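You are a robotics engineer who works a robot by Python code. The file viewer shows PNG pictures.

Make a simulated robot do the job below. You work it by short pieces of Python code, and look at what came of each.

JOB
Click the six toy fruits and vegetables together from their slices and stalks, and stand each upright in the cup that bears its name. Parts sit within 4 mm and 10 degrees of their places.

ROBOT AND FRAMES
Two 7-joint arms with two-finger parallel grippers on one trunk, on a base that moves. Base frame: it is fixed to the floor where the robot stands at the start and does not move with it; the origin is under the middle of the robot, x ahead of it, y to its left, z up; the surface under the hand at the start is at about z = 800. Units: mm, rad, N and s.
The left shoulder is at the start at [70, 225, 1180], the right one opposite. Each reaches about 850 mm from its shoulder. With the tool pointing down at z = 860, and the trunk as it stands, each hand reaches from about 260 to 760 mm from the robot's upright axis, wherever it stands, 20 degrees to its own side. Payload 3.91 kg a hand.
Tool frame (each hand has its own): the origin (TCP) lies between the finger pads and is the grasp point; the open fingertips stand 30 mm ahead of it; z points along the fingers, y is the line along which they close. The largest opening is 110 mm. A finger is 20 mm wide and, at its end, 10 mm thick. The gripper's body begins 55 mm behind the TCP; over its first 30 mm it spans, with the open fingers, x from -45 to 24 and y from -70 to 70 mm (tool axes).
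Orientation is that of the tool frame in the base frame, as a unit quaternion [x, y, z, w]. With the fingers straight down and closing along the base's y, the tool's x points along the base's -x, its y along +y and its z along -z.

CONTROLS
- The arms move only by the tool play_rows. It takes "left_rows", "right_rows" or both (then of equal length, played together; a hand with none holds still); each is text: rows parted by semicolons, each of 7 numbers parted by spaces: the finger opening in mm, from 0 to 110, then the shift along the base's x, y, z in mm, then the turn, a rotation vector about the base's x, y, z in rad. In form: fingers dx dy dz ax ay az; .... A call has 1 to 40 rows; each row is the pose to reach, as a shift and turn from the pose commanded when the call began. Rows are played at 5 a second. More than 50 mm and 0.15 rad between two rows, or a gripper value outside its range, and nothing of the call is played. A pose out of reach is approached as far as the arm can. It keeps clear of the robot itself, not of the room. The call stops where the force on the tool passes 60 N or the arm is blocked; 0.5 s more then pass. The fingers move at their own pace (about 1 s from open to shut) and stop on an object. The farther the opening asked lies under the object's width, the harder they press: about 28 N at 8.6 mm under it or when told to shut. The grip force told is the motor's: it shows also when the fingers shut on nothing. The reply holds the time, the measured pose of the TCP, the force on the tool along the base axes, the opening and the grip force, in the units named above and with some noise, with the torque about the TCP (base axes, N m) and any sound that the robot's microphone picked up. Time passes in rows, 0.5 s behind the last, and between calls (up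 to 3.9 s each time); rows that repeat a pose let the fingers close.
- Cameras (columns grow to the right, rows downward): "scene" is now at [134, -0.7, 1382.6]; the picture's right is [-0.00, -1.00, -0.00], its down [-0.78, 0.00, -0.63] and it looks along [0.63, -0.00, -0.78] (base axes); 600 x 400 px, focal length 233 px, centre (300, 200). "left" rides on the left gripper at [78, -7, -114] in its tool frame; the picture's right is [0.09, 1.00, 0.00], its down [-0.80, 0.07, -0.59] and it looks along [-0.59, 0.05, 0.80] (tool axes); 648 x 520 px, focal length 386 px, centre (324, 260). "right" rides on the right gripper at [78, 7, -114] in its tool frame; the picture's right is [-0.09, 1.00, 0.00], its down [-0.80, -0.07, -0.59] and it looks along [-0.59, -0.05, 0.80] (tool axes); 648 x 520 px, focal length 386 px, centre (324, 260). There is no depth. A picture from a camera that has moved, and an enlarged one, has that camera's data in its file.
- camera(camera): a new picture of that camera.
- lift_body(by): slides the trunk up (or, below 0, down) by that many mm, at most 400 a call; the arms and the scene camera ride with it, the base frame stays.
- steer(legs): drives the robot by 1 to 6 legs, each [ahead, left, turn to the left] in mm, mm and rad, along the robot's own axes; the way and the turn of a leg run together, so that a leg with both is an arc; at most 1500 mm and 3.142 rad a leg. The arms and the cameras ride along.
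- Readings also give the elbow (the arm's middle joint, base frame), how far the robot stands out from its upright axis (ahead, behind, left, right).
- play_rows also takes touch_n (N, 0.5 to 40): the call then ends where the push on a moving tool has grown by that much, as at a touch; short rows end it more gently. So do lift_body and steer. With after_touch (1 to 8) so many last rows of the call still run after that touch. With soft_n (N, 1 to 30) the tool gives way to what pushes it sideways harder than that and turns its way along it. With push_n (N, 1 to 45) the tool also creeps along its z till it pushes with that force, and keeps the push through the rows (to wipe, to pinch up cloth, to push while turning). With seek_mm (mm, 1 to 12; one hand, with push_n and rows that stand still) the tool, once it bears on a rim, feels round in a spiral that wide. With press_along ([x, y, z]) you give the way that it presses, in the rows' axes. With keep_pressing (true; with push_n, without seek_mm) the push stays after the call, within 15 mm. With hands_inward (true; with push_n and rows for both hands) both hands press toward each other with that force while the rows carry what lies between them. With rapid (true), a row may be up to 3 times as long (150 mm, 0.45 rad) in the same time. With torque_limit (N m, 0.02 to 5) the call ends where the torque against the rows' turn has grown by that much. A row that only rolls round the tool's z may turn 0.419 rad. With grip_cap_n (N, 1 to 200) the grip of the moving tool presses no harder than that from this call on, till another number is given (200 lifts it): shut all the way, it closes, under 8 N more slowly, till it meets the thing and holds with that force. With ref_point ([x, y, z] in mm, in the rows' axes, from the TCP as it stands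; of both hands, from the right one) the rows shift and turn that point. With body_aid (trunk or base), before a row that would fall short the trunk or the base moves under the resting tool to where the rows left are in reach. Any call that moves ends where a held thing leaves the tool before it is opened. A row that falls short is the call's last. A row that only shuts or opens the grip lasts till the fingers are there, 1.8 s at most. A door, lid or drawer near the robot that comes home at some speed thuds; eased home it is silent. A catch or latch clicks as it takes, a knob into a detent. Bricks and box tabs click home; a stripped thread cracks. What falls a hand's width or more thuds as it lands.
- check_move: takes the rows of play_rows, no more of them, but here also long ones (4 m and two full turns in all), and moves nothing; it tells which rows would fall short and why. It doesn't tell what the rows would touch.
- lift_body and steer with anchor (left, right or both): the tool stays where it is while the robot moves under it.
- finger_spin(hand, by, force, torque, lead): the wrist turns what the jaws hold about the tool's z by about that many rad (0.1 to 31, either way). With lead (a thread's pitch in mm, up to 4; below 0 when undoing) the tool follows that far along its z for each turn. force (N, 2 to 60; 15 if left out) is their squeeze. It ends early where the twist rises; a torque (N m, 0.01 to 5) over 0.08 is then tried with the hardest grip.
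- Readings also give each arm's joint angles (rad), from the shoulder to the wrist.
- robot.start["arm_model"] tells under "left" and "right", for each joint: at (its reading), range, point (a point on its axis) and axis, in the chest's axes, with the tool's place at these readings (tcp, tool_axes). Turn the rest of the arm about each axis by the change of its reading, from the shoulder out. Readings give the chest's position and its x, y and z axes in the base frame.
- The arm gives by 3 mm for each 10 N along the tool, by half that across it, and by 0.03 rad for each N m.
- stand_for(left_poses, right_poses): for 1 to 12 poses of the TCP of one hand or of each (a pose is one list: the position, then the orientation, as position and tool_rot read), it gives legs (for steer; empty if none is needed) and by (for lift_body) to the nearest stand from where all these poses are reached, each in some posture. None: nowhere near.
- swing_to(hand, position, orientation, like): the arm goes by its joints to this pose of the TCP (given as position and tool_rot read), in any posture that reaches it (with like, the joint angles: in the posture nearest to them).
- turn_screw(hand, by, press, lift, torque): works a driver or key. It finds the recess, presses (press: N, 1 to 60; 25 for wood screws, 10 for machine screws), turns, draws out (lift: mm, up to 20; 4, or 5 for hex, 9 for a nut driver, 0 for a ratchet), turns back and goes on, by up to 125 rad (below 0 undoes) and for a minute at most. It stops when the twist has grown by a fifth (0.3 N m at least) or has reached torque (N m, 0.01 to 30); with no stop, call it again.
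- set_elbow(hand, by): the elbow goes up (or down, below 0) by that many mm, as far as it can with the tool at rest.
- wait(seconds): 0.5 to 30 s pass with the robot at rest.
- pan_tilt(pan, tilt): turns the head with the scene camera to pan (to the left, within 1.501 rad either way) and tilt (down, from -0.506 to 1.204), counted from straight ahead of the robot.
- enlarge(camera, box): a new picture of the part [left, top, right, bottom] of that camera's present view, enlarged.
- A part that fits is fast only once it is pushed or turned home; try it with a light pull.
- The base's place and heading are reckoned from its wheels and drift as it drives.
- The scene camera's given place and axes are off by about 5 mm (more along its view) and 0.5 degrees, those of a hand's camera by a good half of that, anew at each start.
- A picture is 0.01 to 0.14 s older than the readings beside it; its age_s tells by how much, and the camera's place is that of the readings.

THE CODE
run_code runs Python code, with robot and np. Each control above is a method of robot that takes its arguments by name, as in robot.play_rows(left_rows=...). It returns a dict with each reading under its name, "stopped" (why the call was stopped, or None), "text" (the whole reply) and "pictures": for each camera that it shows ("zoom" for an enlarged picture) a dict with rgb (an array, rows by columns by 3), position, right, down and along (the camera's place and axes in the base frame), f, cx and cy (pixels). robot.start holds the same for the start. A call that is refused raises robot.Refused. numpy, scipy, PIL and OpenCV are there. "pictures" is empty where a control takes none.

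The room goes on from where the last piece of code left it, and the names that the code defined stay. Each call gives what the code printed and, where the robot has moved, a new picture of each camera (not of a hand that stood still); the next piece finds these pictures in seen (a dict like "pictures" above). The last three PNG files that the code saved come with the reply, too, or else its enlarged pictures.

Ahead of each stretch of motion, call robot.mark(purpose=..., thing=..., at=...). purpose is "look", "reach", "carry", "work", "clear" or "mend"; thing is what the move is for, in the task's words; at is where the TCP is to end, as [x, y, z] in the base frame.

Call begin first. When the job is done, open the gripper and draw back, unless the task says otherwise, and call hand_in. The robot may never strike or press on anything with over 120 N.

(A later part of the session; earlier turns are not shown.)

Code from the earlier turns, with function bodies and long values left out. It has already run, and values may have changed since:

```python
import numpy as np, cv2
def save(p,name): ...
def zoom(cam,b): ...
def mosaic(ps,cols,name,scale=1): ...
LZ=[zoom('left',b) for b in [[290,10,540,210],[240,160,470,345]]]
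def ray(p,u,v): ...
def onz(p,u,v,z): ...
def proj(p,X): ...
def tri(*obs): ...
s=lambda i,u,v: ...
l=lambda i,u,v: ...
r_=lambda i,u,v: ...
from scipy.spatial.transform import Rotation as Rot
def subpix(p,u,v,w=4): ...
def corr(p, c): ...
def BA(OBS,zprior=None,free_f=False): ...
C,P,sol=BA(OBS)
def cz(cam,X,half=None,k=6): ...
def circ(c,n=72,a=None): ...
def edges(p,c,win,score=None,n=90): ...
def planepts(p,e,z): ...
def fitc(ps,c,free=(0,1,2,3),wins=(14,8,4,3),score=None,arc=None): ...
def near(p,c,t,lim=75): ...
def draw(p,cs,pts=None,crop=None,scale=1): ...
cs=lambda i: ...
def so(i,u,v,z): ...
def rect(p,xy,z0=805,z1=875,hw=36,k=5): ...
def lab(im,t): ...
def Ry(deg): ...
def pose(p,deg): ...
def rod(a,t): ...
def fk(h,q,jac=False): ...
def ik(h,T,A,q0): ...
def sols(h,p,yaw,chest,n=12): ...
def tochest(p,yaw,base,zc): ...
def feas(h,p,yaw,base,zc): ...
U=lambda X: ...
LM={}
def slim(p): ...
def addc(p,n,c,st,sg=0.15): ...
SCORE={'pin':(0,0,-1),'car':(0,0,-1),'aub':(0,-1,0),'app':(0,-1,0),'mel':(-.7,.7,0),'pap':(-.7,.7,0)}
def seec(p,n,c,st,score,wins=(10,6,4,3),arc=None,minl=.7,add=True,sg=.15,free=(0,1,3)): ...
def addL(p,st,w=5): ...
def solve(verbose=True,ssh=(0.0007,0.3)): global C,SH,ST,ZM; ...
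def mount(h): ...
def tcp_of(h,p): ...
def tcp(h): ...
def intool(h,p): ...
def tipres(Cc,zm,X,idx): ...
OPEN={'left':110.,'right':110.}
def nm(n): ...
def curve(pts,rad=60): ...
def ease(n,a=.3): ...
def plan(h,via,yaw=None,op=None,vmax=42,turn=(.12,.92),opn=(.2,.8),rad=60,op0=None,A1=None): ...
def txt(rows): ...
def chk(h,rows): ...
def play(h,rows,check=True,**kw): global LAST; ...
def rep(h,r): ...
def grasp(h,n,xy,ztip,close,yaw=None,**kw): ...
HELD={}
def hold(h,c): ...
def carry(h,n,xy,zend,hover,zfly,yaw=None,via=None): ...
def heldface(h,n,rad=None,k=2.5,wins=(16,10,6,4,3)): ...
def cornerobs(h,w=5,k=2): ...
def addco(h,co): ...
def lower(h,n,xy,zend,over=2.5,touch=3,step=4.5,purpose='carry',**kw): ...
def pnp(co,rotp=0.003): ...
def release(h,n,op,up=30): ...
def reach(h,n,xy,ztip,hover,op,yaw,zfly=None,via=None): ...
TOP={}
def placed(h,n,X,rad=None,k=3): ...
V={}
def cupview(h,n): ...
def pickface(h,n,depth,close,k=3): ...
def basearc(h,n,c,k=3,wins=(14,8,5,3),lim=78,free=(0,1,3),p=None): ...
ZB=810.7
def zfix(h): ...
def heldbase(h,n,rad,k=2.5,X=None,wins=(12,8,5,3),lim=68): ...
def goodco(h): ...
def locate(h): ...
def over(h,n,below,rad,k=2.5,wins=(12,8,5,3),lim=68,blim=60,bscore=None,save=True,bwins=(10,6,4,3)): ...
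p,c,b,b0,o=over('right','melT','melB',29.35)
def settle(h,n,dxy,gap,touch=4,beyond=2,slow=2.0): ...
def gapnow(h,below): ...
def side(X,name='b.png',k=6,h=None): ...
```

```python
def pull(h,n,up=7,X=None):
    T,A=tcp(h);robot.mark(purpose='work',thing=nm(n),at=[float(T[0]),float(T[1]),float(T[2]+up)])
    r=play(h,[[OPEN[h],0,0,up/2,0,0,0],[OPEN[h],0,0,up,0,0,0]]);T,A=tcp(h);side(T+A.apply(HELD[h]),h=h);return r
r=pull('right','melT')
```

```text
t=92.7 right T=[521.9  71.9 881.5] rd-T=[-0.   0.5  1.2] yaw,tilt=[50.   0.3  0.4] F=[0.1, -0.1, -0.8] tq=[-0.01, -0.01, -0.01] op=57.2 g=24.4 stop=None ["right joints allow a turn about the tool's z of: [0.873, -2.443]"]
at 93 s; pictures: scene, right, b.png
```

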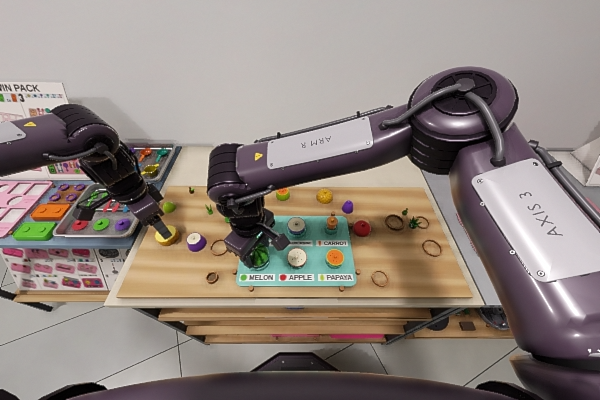

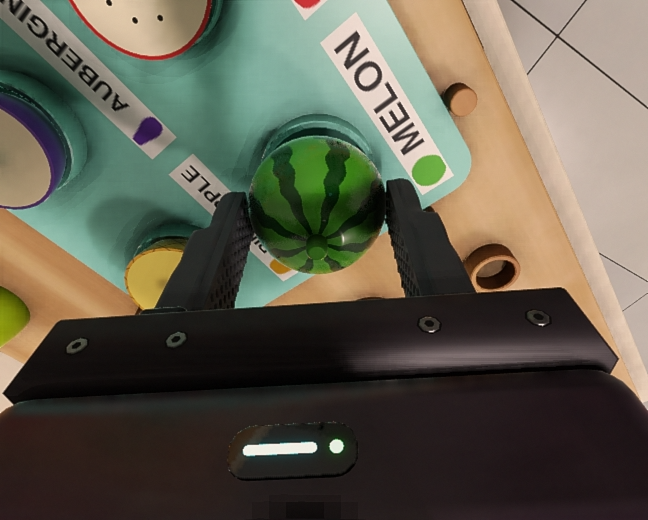

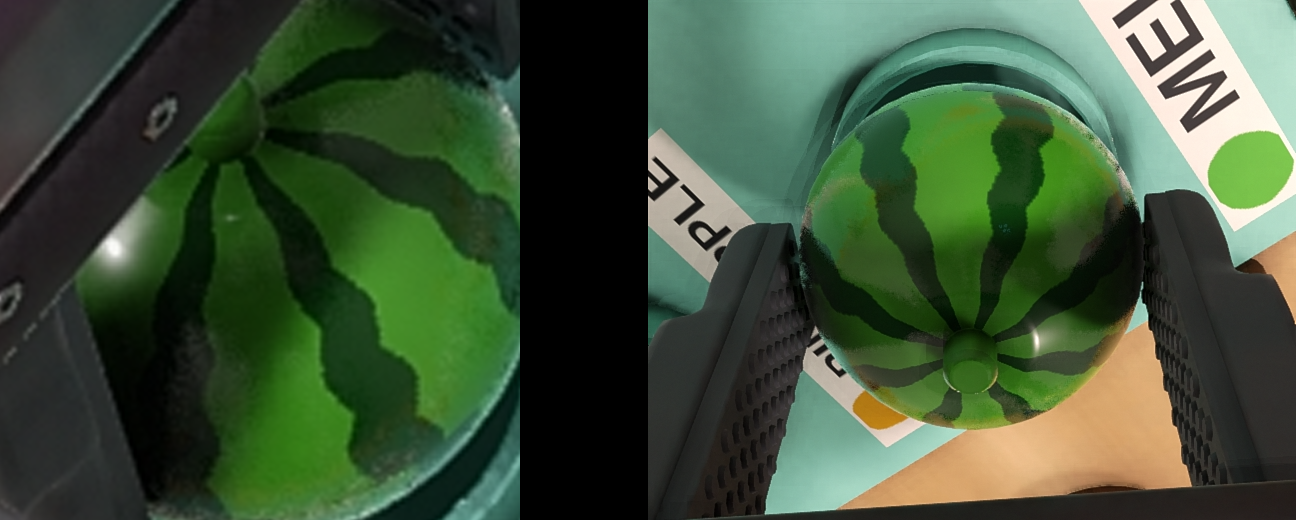

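```python
def setback(h,n,below,touch=6):
    fix,T,A=locate(h);X=T+A.apply(HELD[h]);d=LM['cup'+n[:3]][:2]-X[:2];gap=X[2]-TOP[below][2];print('  shift',d.round(2),'gap',gap.round(1))
    d=np.clip(d*.7,-1.5,1.5)
    return settle(h,n,d,gap,touch=touch,beyond=4,slow=2.5)
PV={}
def after(h,n,z,k=4):
    fix,T,A=locate(h);X=np.r_[LM['cup'+n[:3]][:2],z];PV[n]=fix(cz(h,X,k=k));return PV[n]
r=setback('right','melT','melB')
r=release('right','melT',74,up=48)
p1=after('right','melT',868)
r=reach('right','appT',LM['appT'][:2],812.5,42,66,60,zfly=935)
p,c=basearc('right','appT',LM['appT'])
full=corr(robot.camera(camera='right')['pictures']['right'],C['right'])
mosaic([p1,draw(p,[c])],2,'a.png')
```

```text
located by 9 corners: true-given [ 0.72 -1.06  0.61] true [522.6  70.8 882.1]
  shift [-1.01 -0.46] gap 7.3
t=94.3 right T=[522.2  71.9 876.1] rd-T=[-0.4  0.5 -0.2] yaw,tilt=[49.9  0.4  0.4] F=[-0.6, -0.3, -0.9] tq=[0.02, 0.01, 0.0] op=57.2 g=24.1 stop=stopped in row 5 (right hand): the force on the tool changed by as much as was asked; the commanded pose now lies on the row's line, as far along as the tool got ["right joints allow a turn about the tool's z of: [0.873, -2.443]", "stopped in row 5 (right hand): the force on the tool changed by as much as was asked; the commanded pose now lies on the row's line, as far along as the tool got"]
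t=96.1 right T=[522.4  71.  922.7] rd-T=[ 0.2  1.2 -0.1] yaw,tilt=[50.   0.3  0.3] F=[-0.1, 0.6, 0.1] tq=[0.02, -0.01, -0.01] op=74.3 g=0.1 stop=None ["right joints allow a turn about the tool's z of: [0.873, -2.967]"]
  located by 8 corners: true-given [-0.42 -0.72  0.36] true [521.9  70.3 923.1]
t=99.0 right T=[ 581.2 -225.5  885.7] rd-T=[ 0.7 -0.1 -0.3] yaw,tilt=[59.7 -0.3 -0. ] F=[-0.2, 0.0, -1.3] tq=[0.02, 0.03, 0.04] op=65.8 g=0.0 stop=None ["right joints allow a turn about the tool's z of: [1.571, -4.538]"]
  target [ 581.  -226.7  884.5] 12
  base appT [ 582.19 -225.63  810.7    25.47] [39] 0.97
at 99 s; pictures: scene, right, a.png
```

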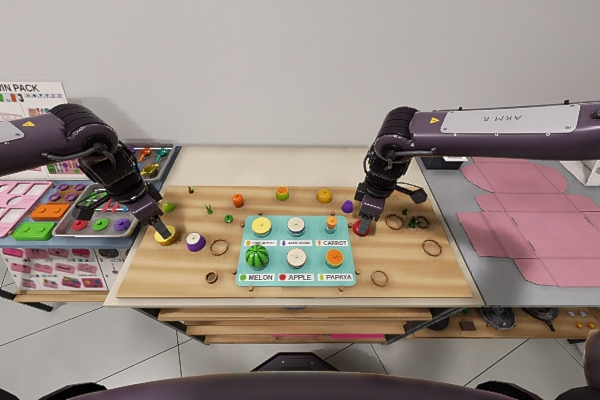

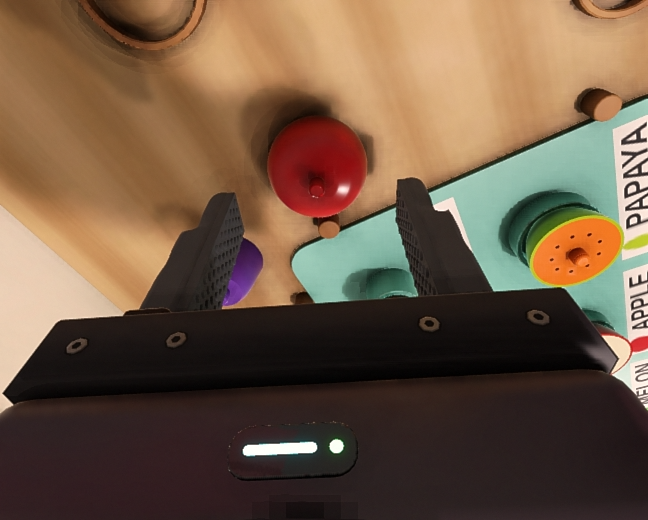

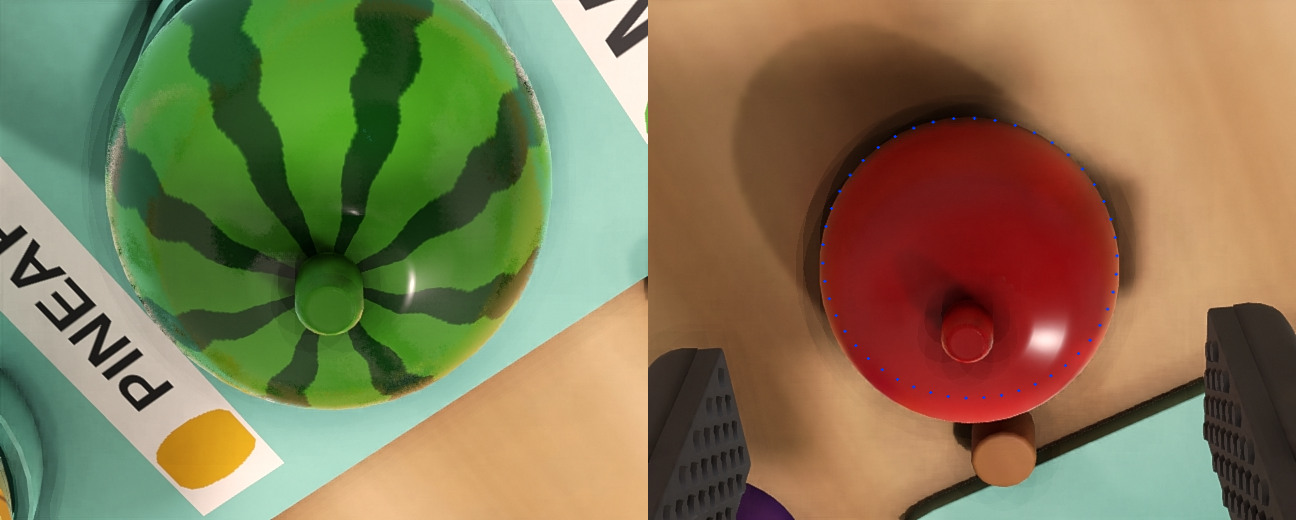

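```python
def pickbase(h,n,rad,ztip,close,yaw=None,lim=68,k=3,wins=(14,8,5,3)):
    fix,T,A=locate(h);Tg,Ag=tcp(h);e=T-Tg
    p,c=basearc(h,n,np.r_[LM[n][:2],ZB,rad],p=fix(cz(h,LM[n][:3],k=k)),free=(0,1),wins=wins)
    assert np.linalg.norm(c[:2]-LM[n][:2])<4.5
    r=grasp(h,n,c[:2]-e[:2],ztip-e[2],close,yaw)
    fix,T,A=locate(h);p=fix(cz(h,np.r_[T[:2],ZB+5],k=2.5))
    p,c=basearc(h,n,np.r_[T[:2],ZB,rad],p=p,free=(0,1),lim=lim,wins=wins);HELD[h]=A.inv().apply(c[:3]-T)
    p,c3=basearc(h,n,c,p=p,free=(0,1,2),lim=lim,wins=(3,));print('  held',HELD[h].round(2),'z free',A.inv().apply(c3[:3]-T).round(2))
    mosaic([draw(p,[c])],1,'c.png',.8);return r
r=pickbase('right','appT',25.15,812.7,40.5)
assert 47<r['right_opening']<52
r=carry('right','appT',TOP['appB'][:2],TOP['appB'][2]+HELD['right'][2],20,925,yaw=40)
p,c,b,b0,o=over('right','appT','appB',25.15)
```

```text
located by 4 corners: true-given [-0.84 -0.96  0.14] true [ 580.3 -226.5  885.8]
  base appT [ 581.12 -226.86  810.7    25.15] [39] 0.9
t=100.8 right T=[ 582.2 -225.2  842.8] rd-T=[ 0.4 -0.9 -0.1] yaw,tilt=[60.2 -0.  -0.1] F=[-0.4, -0.2, 0.9] tq=[-0.05, 0.0, 0.0] op=48.9 g=22.2 stop=None ["right joints allow a turn about the tool's z of: [1.745, -4.538]"]
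  target [ 582.  -225.9  842.6]
  located by 0 corners: true-given [0. 0. 0.] true [ 582.2 -225.2  842.8]
  base appT [ 582.27 -225.53  810.7    25.15] [34] 1.0
  base appT [ 582.12 -225.73  811.44   25.15] [34] 1.0
  held [ 0.24 -0.15 32.14] z free [ 0.48 -0.12 31.39]
t=103.4 right T=[507.  -27.4 892.3] rd-T=[ 0.1  1.4 -2.6] yaw,tilt=[39.8 -0.1  0.1] F=[0.7, -0.3, 0.0] tq=[-0.01, 0.0, 0.02] op=49.1 g=27.4 stop=None ["right joints allow a turn about the tool's z of: [0.698, -5.76]"]
  target [508.6 -26.8 891.2] 11
  located by 12 corners: true-given [-0.14 -0.42 -1.47] true [506.9 -27.8 890.9]
  base appT [506.8  -28.14 858.72  25.15] [34] 1.0
  appB right 1 [508.3 -27.  839.1  23.7] [29] 1.0
  in hand [ 0.35 -0.18 32.14] was [ 0.24 -0.15 32.14] | lower vs predicted [-0.22  0.04] | held-lower [-1.51 -1.16 19.62]
at 103 s; pictures: scene, right, c.png, a.png
```

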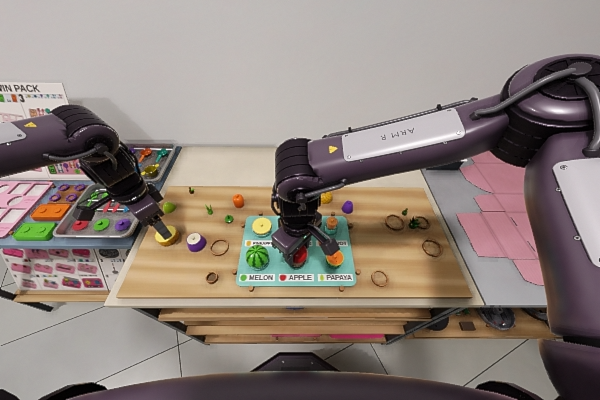

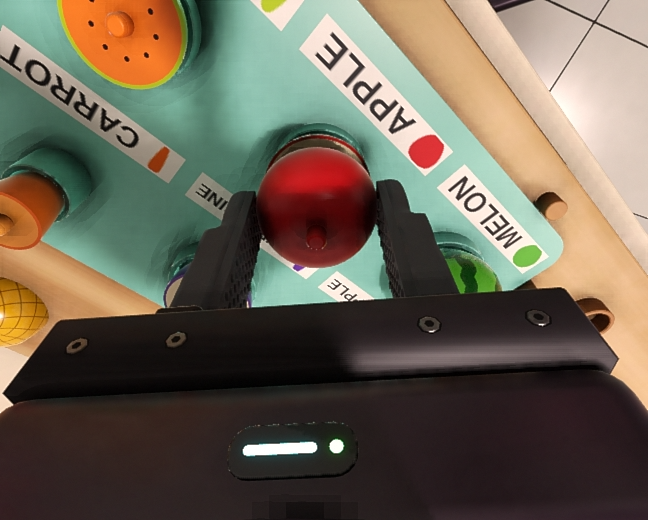

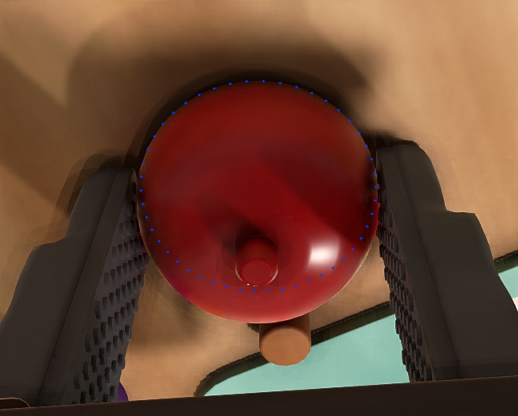

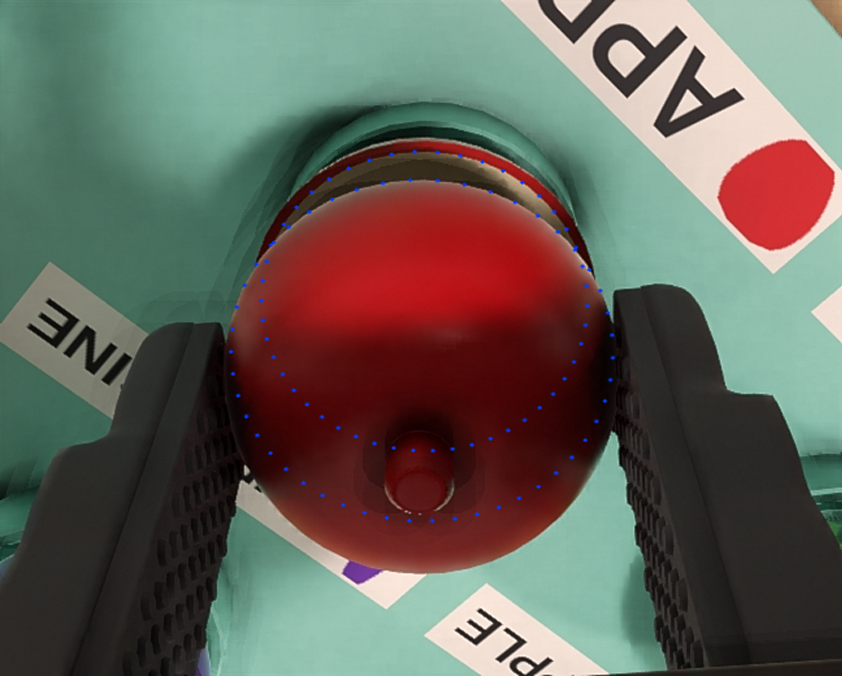

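```python
def click(h,n,below,dxy,gap,touch=6,up=7):
    r=settle(h,n,dxy,gap,touch=touch,beyond=3.5)
    g=gapnow(h,below)
    if 'snap' in r['text'] or 'click' in r['text']: pull(h,n,up)
    else:
        T,A=tcp(h);side(T+A.apply(HELD[h]),h=h);print('NO SNAP')
    return r
HELD['right']=o
r=click('right','appT','appB',(b-c)[:2],(c-b)[2])
```

```text
t=105.9 right T=[508.5 -27.  871. ] rd-T=[1.7 1.1 0.9] yaw,tilt=[39.8 -0.   0.1] F=[-0.2, 1.3, 0.2] tq=[0.0, 0.03, 0.01] op=49.1 g=27.0 stop=stopped in row 10 (right hand): the force on the tool changed by as much as was asked; the commanded pose now lies on the row's line, as far along as the tool got ["right joints allow a turn about the tool's z of: [0.698, -5.76]", 'heard: snap', "stopped in row 10 (right hand): the force on the tool changed by as much as was asked; the commanded pose now lies on the row's line, as far along as the tool got"]
  located by 13 corners: true-given [0.35 0.07 0.77] true [508.9 -26.9 871.8]
  held-lower [ 0.2  -0.16  0.55]
t=106.6 right T=[508.9 -26.8 878.2] rd-T=[1.3 0.5 0.3] yaw,tilt=[39.8 -0.1  0.1] F=[0.0, 0.1, 0.2] tq=[0.01, -0.02, -0.03] op=49.1 g=27.9 stop=None ["right joints allow a turn about the tool's z of: [0.698, -5.76]"]
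at 107 s; pictures: scene, right, b.png
```

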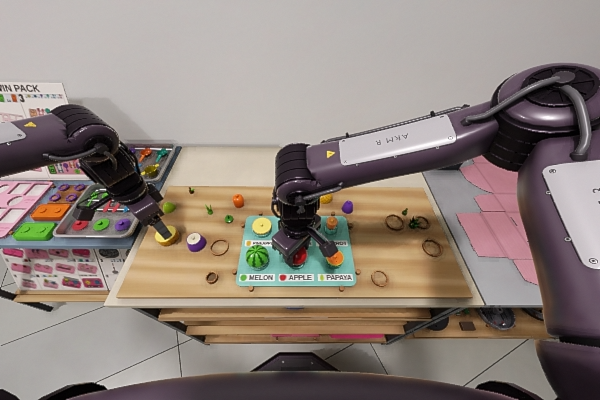

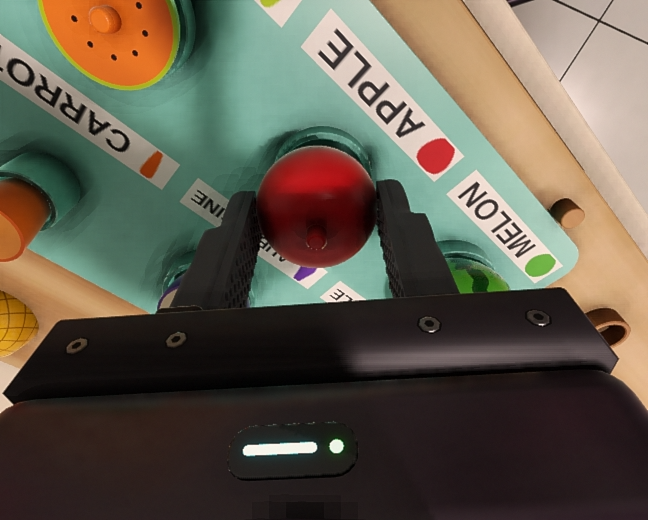

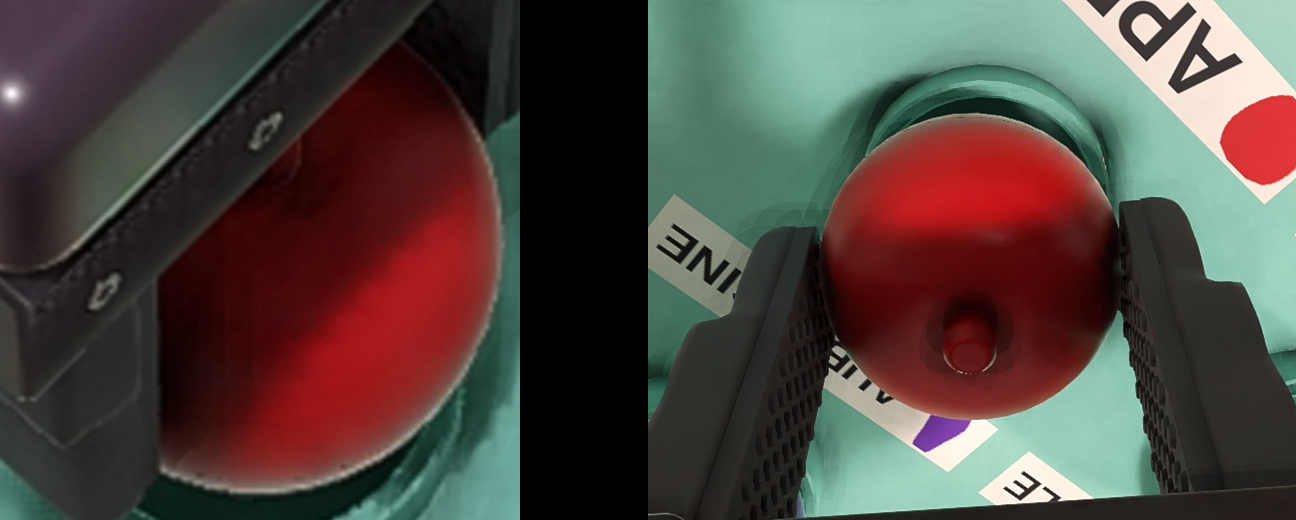

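```python
r=setback('right','appT','appB')
r=release('right','appT',66,up=44)
p1=after('right','appT',858)
sc=cz('scene',np.array([600,-380,815.]))
for n,c0 in dict(melS=(618.5,-376.5,ZB,7.4),pinS=(573,-382,ZB,11)).items():
    _,LM[n]=basearc('scene',n,c0,p=sc,free=(0,1),wins=(8,5,3),lim=80)
r=reach('right','melS',LM['melS'][:2],812.5,48,27,-28,zfly=925)
p,c=basearc('right','melS',LM['melS'],k=6,lim=85)
mosaic([p1,draw(p,[c]),draw(sc,[LM['melS'],LM['pinS']]),cz('right',np.r_[LM['pinS'][:2],825],k=4)],2,'a.png')
```

```text
located by 15 corners: true-given [ 0.84 -0.76  0.02] true [509.7 -27.6 878.3]
  shift [-1.31  1.64] gap 7.0
t=108.2 right T=[509.2 -26.3 871.2] rd-T=[0.2 0.9 0.3] yaw,tilt=[39.9 -0.1  0.3] F=[1.0, -0.6, 1.1] tq=[0.01, -0.03, 0.02] op=49.1 g=27.0 stop=stopped in row 5 (right hand): the force on the tool changed by as much as was asked; the commanded pose now lies on the row's line, as far along as the tool got ["right joints allow a turn about the tool's z of: [0.698, -5.76]", "stopped in row 5 (right hand): the force on the tool changed by as much as was asked; the commanded pose now lies on the row's line, as far along as the tool got"]
t=110.1 right T=[508.1 -25.  915.6] rd-T=[ 0.6  0.3 -1. ] yaw,tilt=[39.8 -0.1  0.2] F=[-0.1, 0.3, -0.4] tq=[0.01, -0.01, -0.01] op=65.7 g=0.1 stop=None ["right joints allow a turn about the tool's z of: [0.698, -5.411]"]
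  located by 15 corners: true-given [ 0.3  -1.26  0.25] true [508.4 -26.2 915.9]
  base melS [ 619.33 -375.76  810.7     7.4 ] [40] 0.98
  base pinS [ 573.15 -380.95  810.7    11.  ] [37] 0.78
t=114.1 right T=[ 619.7 -376.9  891.4] rd-T=[ 0.7 -0.7 -0.1] yaw,tilt=[-28.1  -0.2   0.1] F=[-0.8, 0.2, 0.7] tq=[0.02, -0.02, 0.02] op=26.8 g=0.1 stop=None ["right joints allow a turn about the tool's z of: [0.524, -5.585]"]
  target [ 619.3 -375.8  890.5] 16
  base melS [ 620.15 -376.75  810.7     7.53] [41] 1.0
at 114 s; pictures: scene, right, a.png
```

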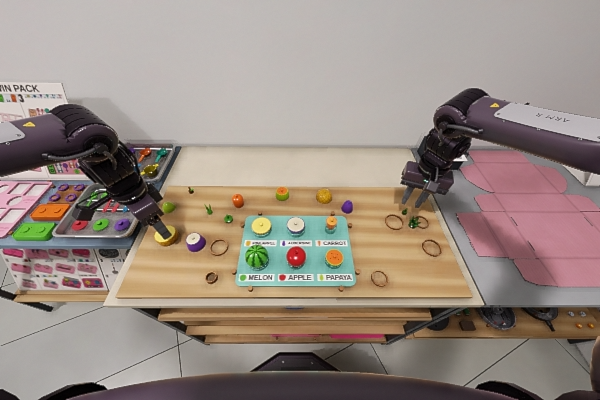

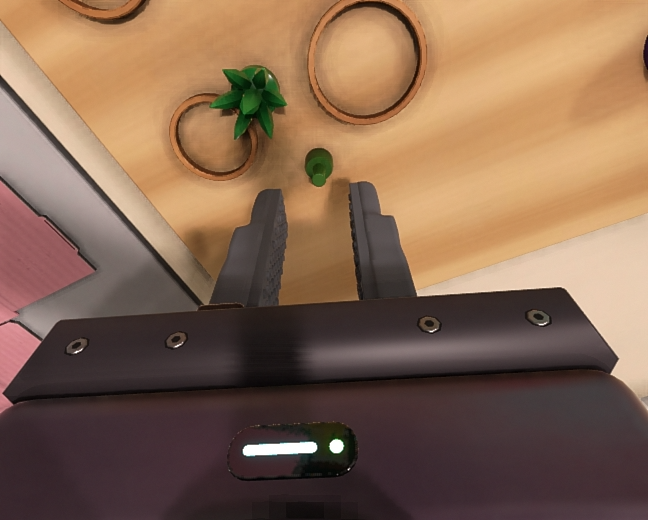

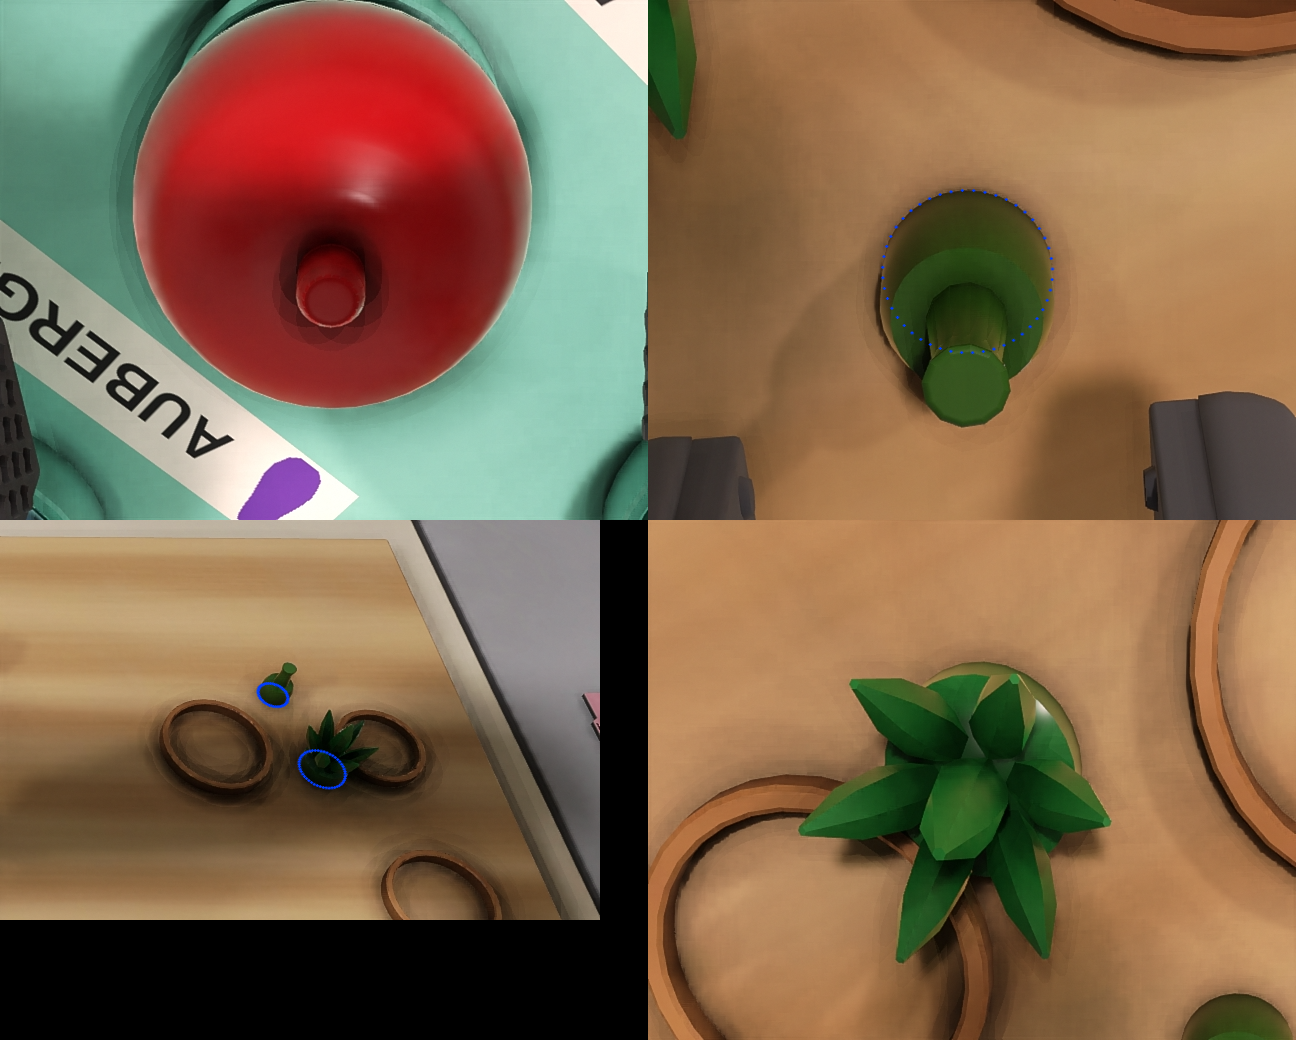

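```python
V['pinS2']=cz('right',np.r_[LM['pinS'][:2],825],k=4);V['pinSs']=cz('scene',np.r_[LM['pinS'][:2],825])
def pickmid(h,n,rad,ztip,close,yaw=None):
    T,A=tcp(h);p=cz(h,LM[n][:3]-[0,0,8],k=3);c=seec(p,n,LM[n],1,SCORE[n[:3]],wins=(16,10,6,4,3),add=False)
    ez=(c[3]/LM[n][3]-1)*(p['position'][2]-c[2]);print('  z err by radius',round(ez,2))
    assert np.linalg.norm(c[:2]-LM[n][:2])<4
    r=grasp(h,n,c[:2],ztip,close,yaw)
    T,A=tcp(h);p=cz(h,LM[n][:3]-[0,0,8],k=2.5)
    c=seec(p,n,LM[n],1,SCORE[n[:3]],wins=(16,10,6,4,3),add=False,free=(0,1,2));of=A.inv().apply(c[:3]-T)
    hgt=LM[n][2]-ZB
    p,cb=basearc(h,n,np.r_[c[:2],c[2]-hgt,rad],p=p,free=(0,1),lim=68);HELD[h]=A.inv().apply(cb[:3]-T)
    print('  face in hand',of.round(2),'base in hand',HELD[h].round(2));mosaic([draw(p,[c,cb])],1,'c.png',.8);return r
r=pickmid('left','pinM',26.9,815,45.5)
assert 51<r['left_opening']<56
r=carry('left','pinM',TOP['pinB'][:2],TOP['pinB'][2]+HELD['left'][2],20,925,yaw=-50)
p,c,b,b0,o=over('left','pinM','pinB',26.9)
```

```text
pinM left 1 [627.4 319.  834.1  25.6] [90] 1.0
  z err by radius 0.23
t=116.0 left T=[626.9 317.8 845.8] rd-T=[3.1 1.7 0. ] yaw,tilt=[-49.9   0.2   0.3] F=[-0.1, -0.2, -0.1] tq=[-0.01, 0.02, 0.0] op=54.6 g=24.5 stop=None ["left joints allow a turn about the tool's z of: [4.538, -1.571]"]
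  target [627.4 319.  845. ]
  pinM left 1 [626.7 318.4 834.5  25.6] [86] 1.0
  base pinM [626.56 318.64 811.12  26.9 ] [29] 0.9
  face in hand [ 0.48  0.2  11.24] base in hand [ 0.63  0.26 34.65]
t=119.3 left T=[617.   57.2 891.2] rd-T=[0.3 0.5 1. ] yaw,tilt=[-50.   -0.3  -0.1] F=[-0.9, 0.6, -0.7] tq=[0.0, 0.01, 0.0] op=54.6 g=24.5 stop=None ["left joints allow a turn about the tool's z of: [5.236, -1.047]"]
  target [616.   56.2 894. ] 12
  located by 9 corners: true-given [-0.36 -1.18  0.18] true [616.7  56.1 891.4]
  base pinM [616.54  56.65 856.78  26.9 ] [34] 0.94
  pinB left 1 [616.   57.  839.4  25.3] [30] 1.0
  in hand [ 0.71  0.2  34.65] was [ 0.63  0.26 34.65] | lower vs predicted [0.23 0.13] | held-lower [ 0.53 -0.31 17.38]
at 119 s; pictures: scene, left, c.png, a.png
```

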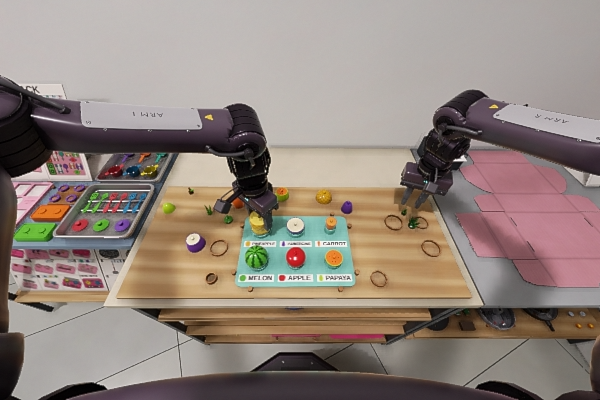

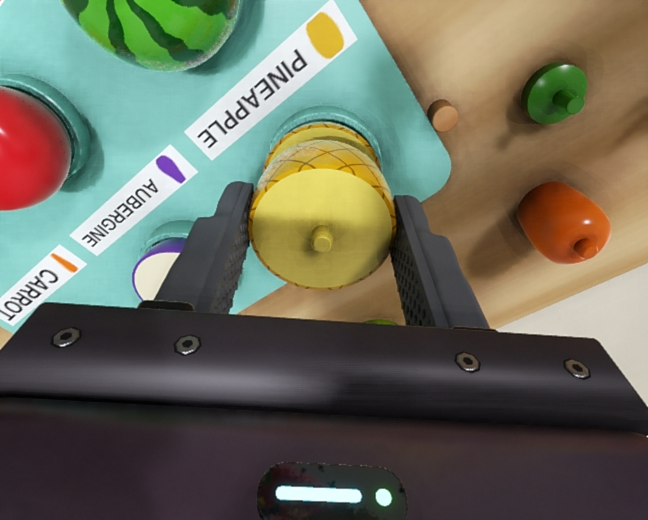

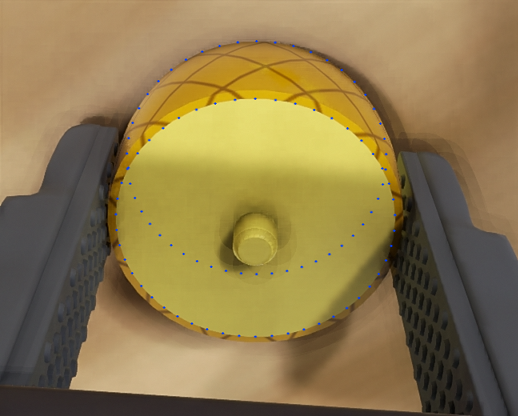

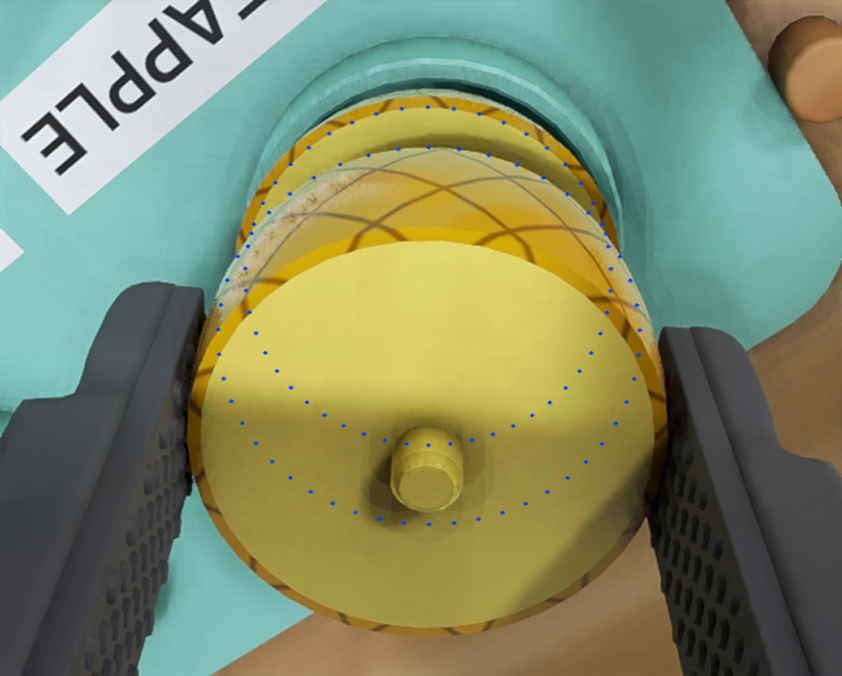

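```python
HELD['left']=o
r=click('left','pinM','pinB',(b-c)[:2],(c-b)[2])
```

```text
t=121.3 left T=[615.6  57.  874.4] rd-T=[1.2 1.4 0.5] yaw,tilt=[-50.   -0.3  -0.1] F=[-1.5, -0.5, 3.3] tq=[0.07, 0.1, 0.02] op=54.6 g=24.7 stop=None ["left joints allow a turn about the tool's z of: [5.236, -1.047]", 'heard: snap']
  located by 9 corners: true-given [ 0.46 -0.21  0.1 ] true [616.   56.8 874.5]
  held-lower [0.14 0.62 0.43]
t=122.1 left T=[616.8  57.3 879.4] rd-T=[-0.7  0.6  0.6] yaw,tilt=[-50.   -0.4  -0.2] F=[0.3, -0.5, 0.2] tq=[-0.03, 0.03, 0.01] op=54.6 g=24.9 stop=None ["left joints allow a turn about the tool's z of: [5.236, -1.047]"]
at 122 s; pictures: scene, left, b.png
```

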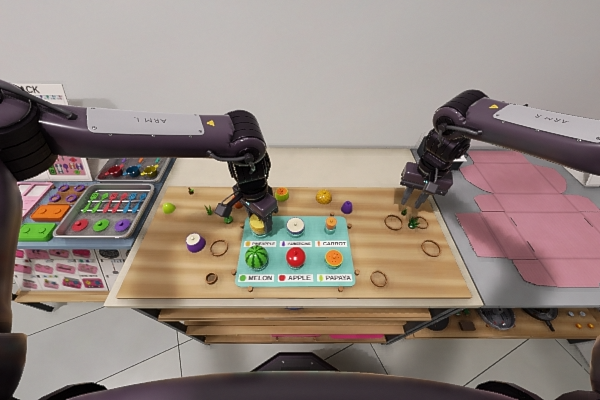

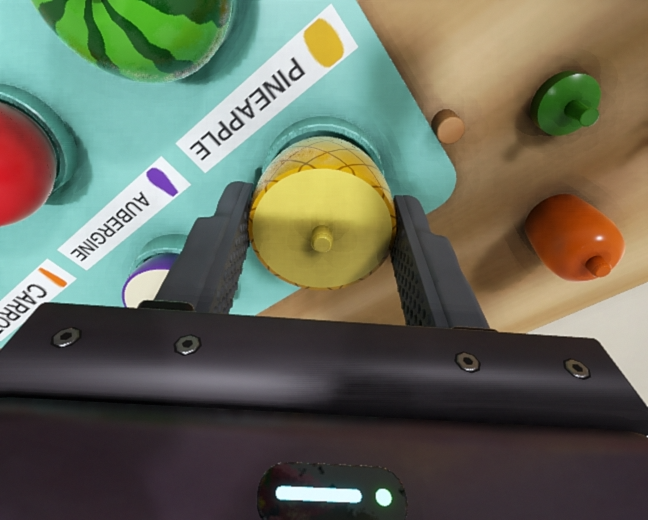

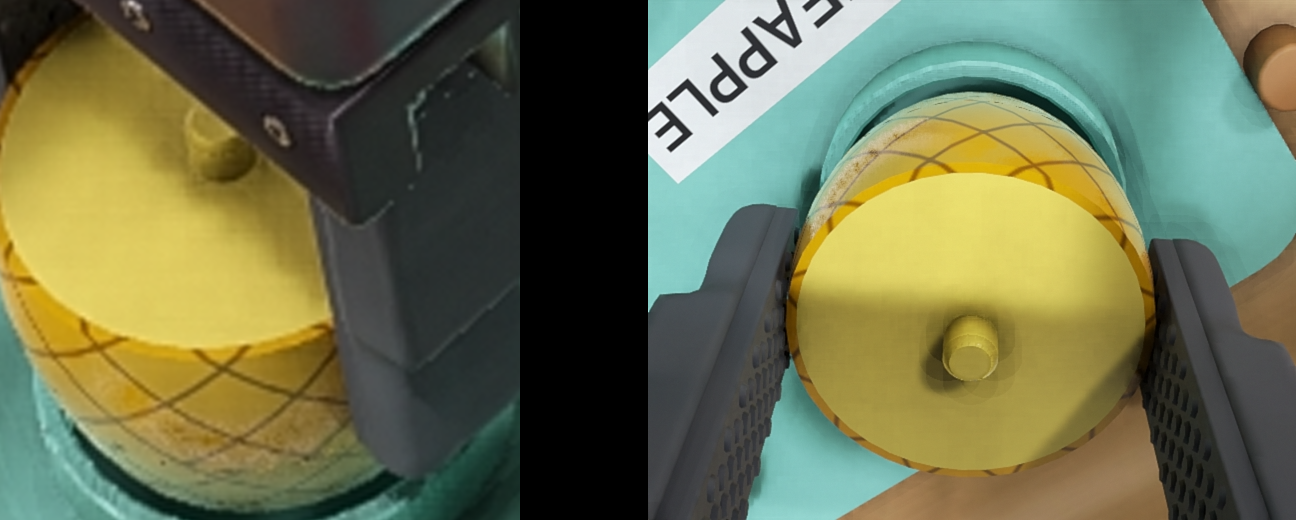

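```python
def placed2(h,n,z,k=3):
    fix,T,A=locate(h);c=np.r_[LM['cup'+n[:3]][:2],z,LM[n][3]];p=fix(cz(h,c[:3],k=k))
    c=seec(p,n,c,1,SCORE[n[:3]],wins=(16,10,6,4,3),add=False);TOP[n]=c;print('  off cup',(c-LM['cup'+n[:3]])[:2].round(2));return p,c
r=setback('left','pinM','pinB')
r=release('left','pinM',70,up=42)
p1,c1=placed2('left','pinM',TOP['pinB'][2]+23.5)
print('ring',onz(corr(LZ[0],C['left']),108/1.3,448/1.3,817))
r=reach('left','aubM',LM['aubM'][:2],812.7,52,66,-70,zfly=925)
mosaic([draw(p1,[c1])],1,'a.png',.7)
```

```text
located by 9 corners: true-given [-0.71 -0.04 -0.21] true [616.1  57.2 879.2]
  shift [ 0.6  -0.27] gap 5.2
t=123.6 left T=[616.2  56.5 874.7] rd-T=[ 1.4  1.4 -0.4] yaw,tilt=[-49.9  -0.3  -0.1] F=[0.9, -0.3, 1.4] tq=[-0.05, 0.0, 0.02] op=54.6 g=24.7 stop=stopped in row 4 (left hand): the force on the tool changed by as much as was asked; the commanded pose now lies on the row's line, as far along as the tool got ["left joints allow a turn about the tool's z of: [5.236, -1.047]", "stopped in row 4 (left hand): the force on the tool changed by as much as was asked; the commanded pose now lies on the row's line, as far along as the tool got"]
t=125.4 left T=[615.8  57.6 914.3] rd-T=[1.6 1.2 3. ] yaw,tilt=[-49.9  -0.2  -0.1] F=[0.5, 0.2, -0.2] tq=[0.0, -0.02, -0.02] op=69.5 g=0.0 stop=None ["left joints allow a turn about the tool's z of: [5.236, -0.873]"]
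  located by 9 corners: true-given [ 0.42 -0.45  1.72] true [616.2  57.2 916. ]
  pinM left 1 [616.6  57.  862.9  25.6] [90] 1.0
  off cup [-0.02 -0.59]
ring [574.21988019 175.02692175 817.        ]
t=127.8 left T=[597.4 235.9 896.4] rd-T=[ 0.8  0.7 -1.1] yaw,tilt=[-69.9  -0.   -0.3] F=[-0.3, -0.7, -0.1] tq=[-0.01, -0.02, -0.02] op=65.6 g=0.1 stop=None ["left joints allow a turn about the tool's z of: [4.363, -1.571]"]
  target [597.3 238.3 894.7] 7
at 128 s; pictures: scene, left, a.png
```

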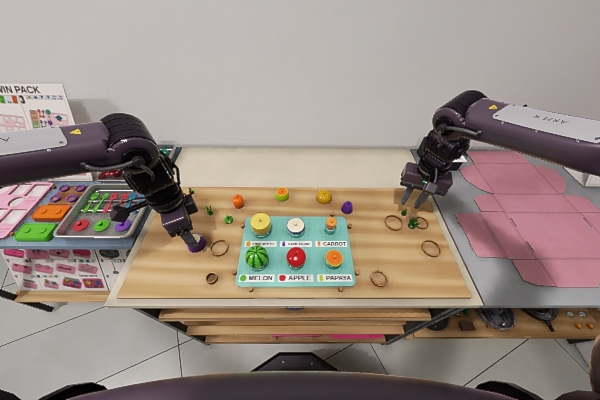

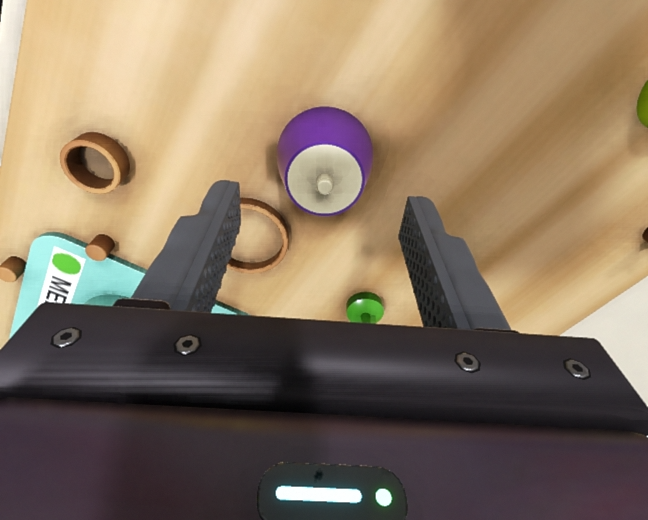

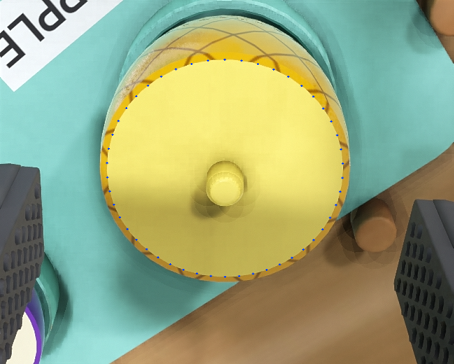

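```python
r=pickmid('left','aubM',24.75,813.2,39.5)
assert 45<r['left_opening']<51
r=carry('left','aubM',TOP['aubB'][:2],TOP['aubB'][2]+HELD['left'][2],21,932,yaw=-55)
p,c,b,b0,o=over('left','aubM','aubB',24.75)
```

```text
aubM left 1 [598.  237.  840.5  17.1] [90] 1.0
  z err by radius 0.84
t=129.9 left T=[598.  237.  843.1] rd-T=[1.1 3.1 0.9] yaw,tilt=[-69.9   0.1   0.3] F=[0.3, 0.0, 0.1] tq=[0.01, 0.01, 0.0] op=48.1 g=24.4 stop=None ["left joints allow a turn about the tool's z of: [4.363, -1.745]"]
  target [598.  237.  843.2]
  aubM left 1 [598.3 236.8 839.6  17. ] [90] 1.0
  base aubM [598.14 237.04 809.83  24.75] [33] 0.97
  face in hand [-0.29  0.21  3.54] base in hand [-0.2  0.2 33.3]
t=133.5 left T=[604.7 -36.4 897.3] rd-T=[0.7 0.3 0.9] yaw,tilt=[-55.4  -0.1   0.2] F=[-1.0, 0.8, -0.3] tq=[0.03, 0.0, -0.01] op=48.1 g=24.0 stop=None ["left joints allow a turn about the tool's z of: [5.411, -1.047]"]
  target [603.5 -38.4 898.1] 13
  located by 10 corners: true-given [0.05 0.05 0.38] true [604.8 -36.4 897.7]
  base aubM [605.08 -36.25 864.4   24.75] [34] 0.97
  aubB left 1 [603.7 -38.3 843.8  23.4] [30] 1.0
  in hand [-0.11  0.22 33.3 ] was [-0.2  0.2 33.3] | lower vs predicted [-0.13  0.11] | held-lower [ 1.37  2.1  20.6 ]
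at 134 s; pictures: scene, left, c.png, a.png
```

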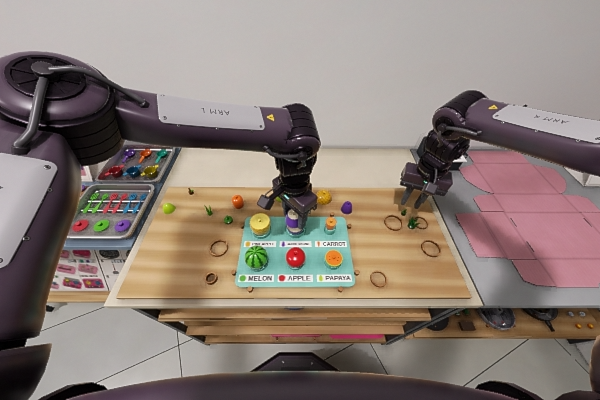

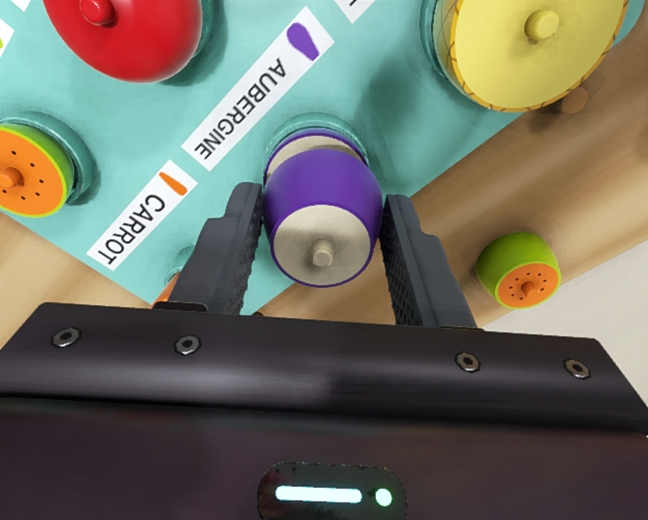

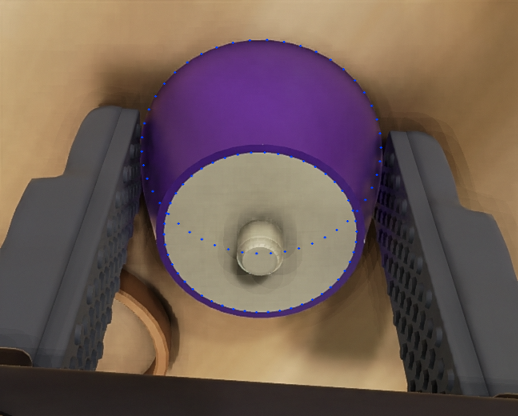

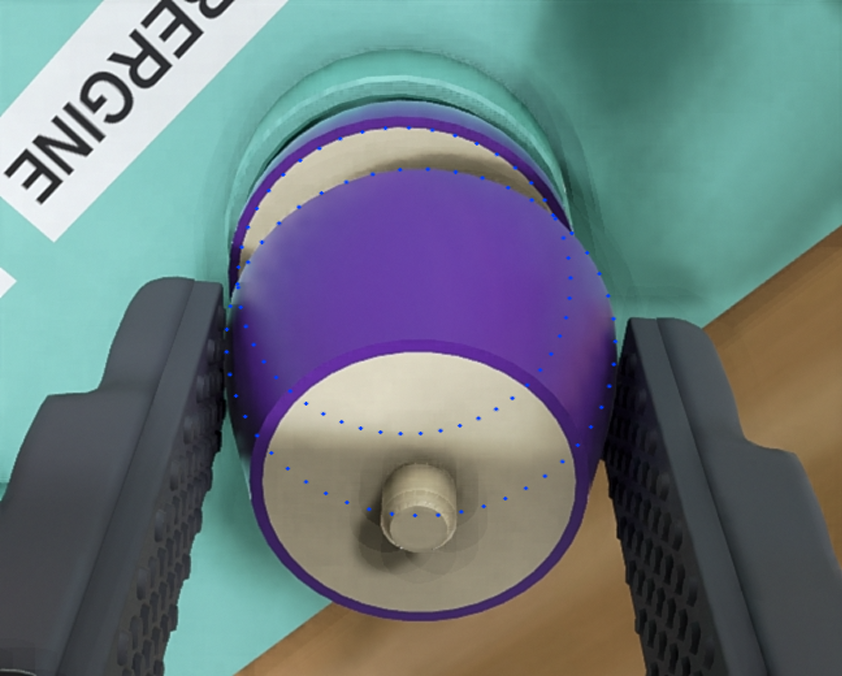

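```python
HELD['left']=o
r=click('left','aubM','aubB',(b-c)[:2],(c-b)[2])
```

```text
t=136.1 left T=[602.6 -38.9 875.6] rd-T=[1.1 1.8 2. ] yaw,tilt=[-55.5  -0.1   0.1] F=[-0.3, 0.3, -0.5] tq=[0.01, 0.0, -0.01] op=48.1 g=23.7 stop=stopped in row 9 (left hand): the force on the tool changed by as much as was asked; the commanded pose now lies on the row's line, as far along as the tool got ["left joints allow a turn about the tool's z of: [5.411, -1.047]", 'heard: snap', "stopped in row 9 (left hand): the force on the tool changed by as much as was asked; the commanded pose now lies on the row's line, as far along as the tool got"]
  located by 8 corners: true-given [0.57 0.58 1.  ] true [603.2 -38.4 876.6]
  held-lower [-0.34  0.22 -0.47]
t=136.9 left T=[602.9 -39.2 883. ] rd-T=[1.  2.7 2.4] yaw,tilt=[-55.5  -0.1   0.1] F=[-0.2, -0.1, 0.5] tq=[0.02, 0.04, 0.0] op=48.1 g=23.8 stop=None ["left joints allow a turn about the tool's z of: [5.411, -1.047]"]
at 137 s; pictures: scene, left, b.png
```

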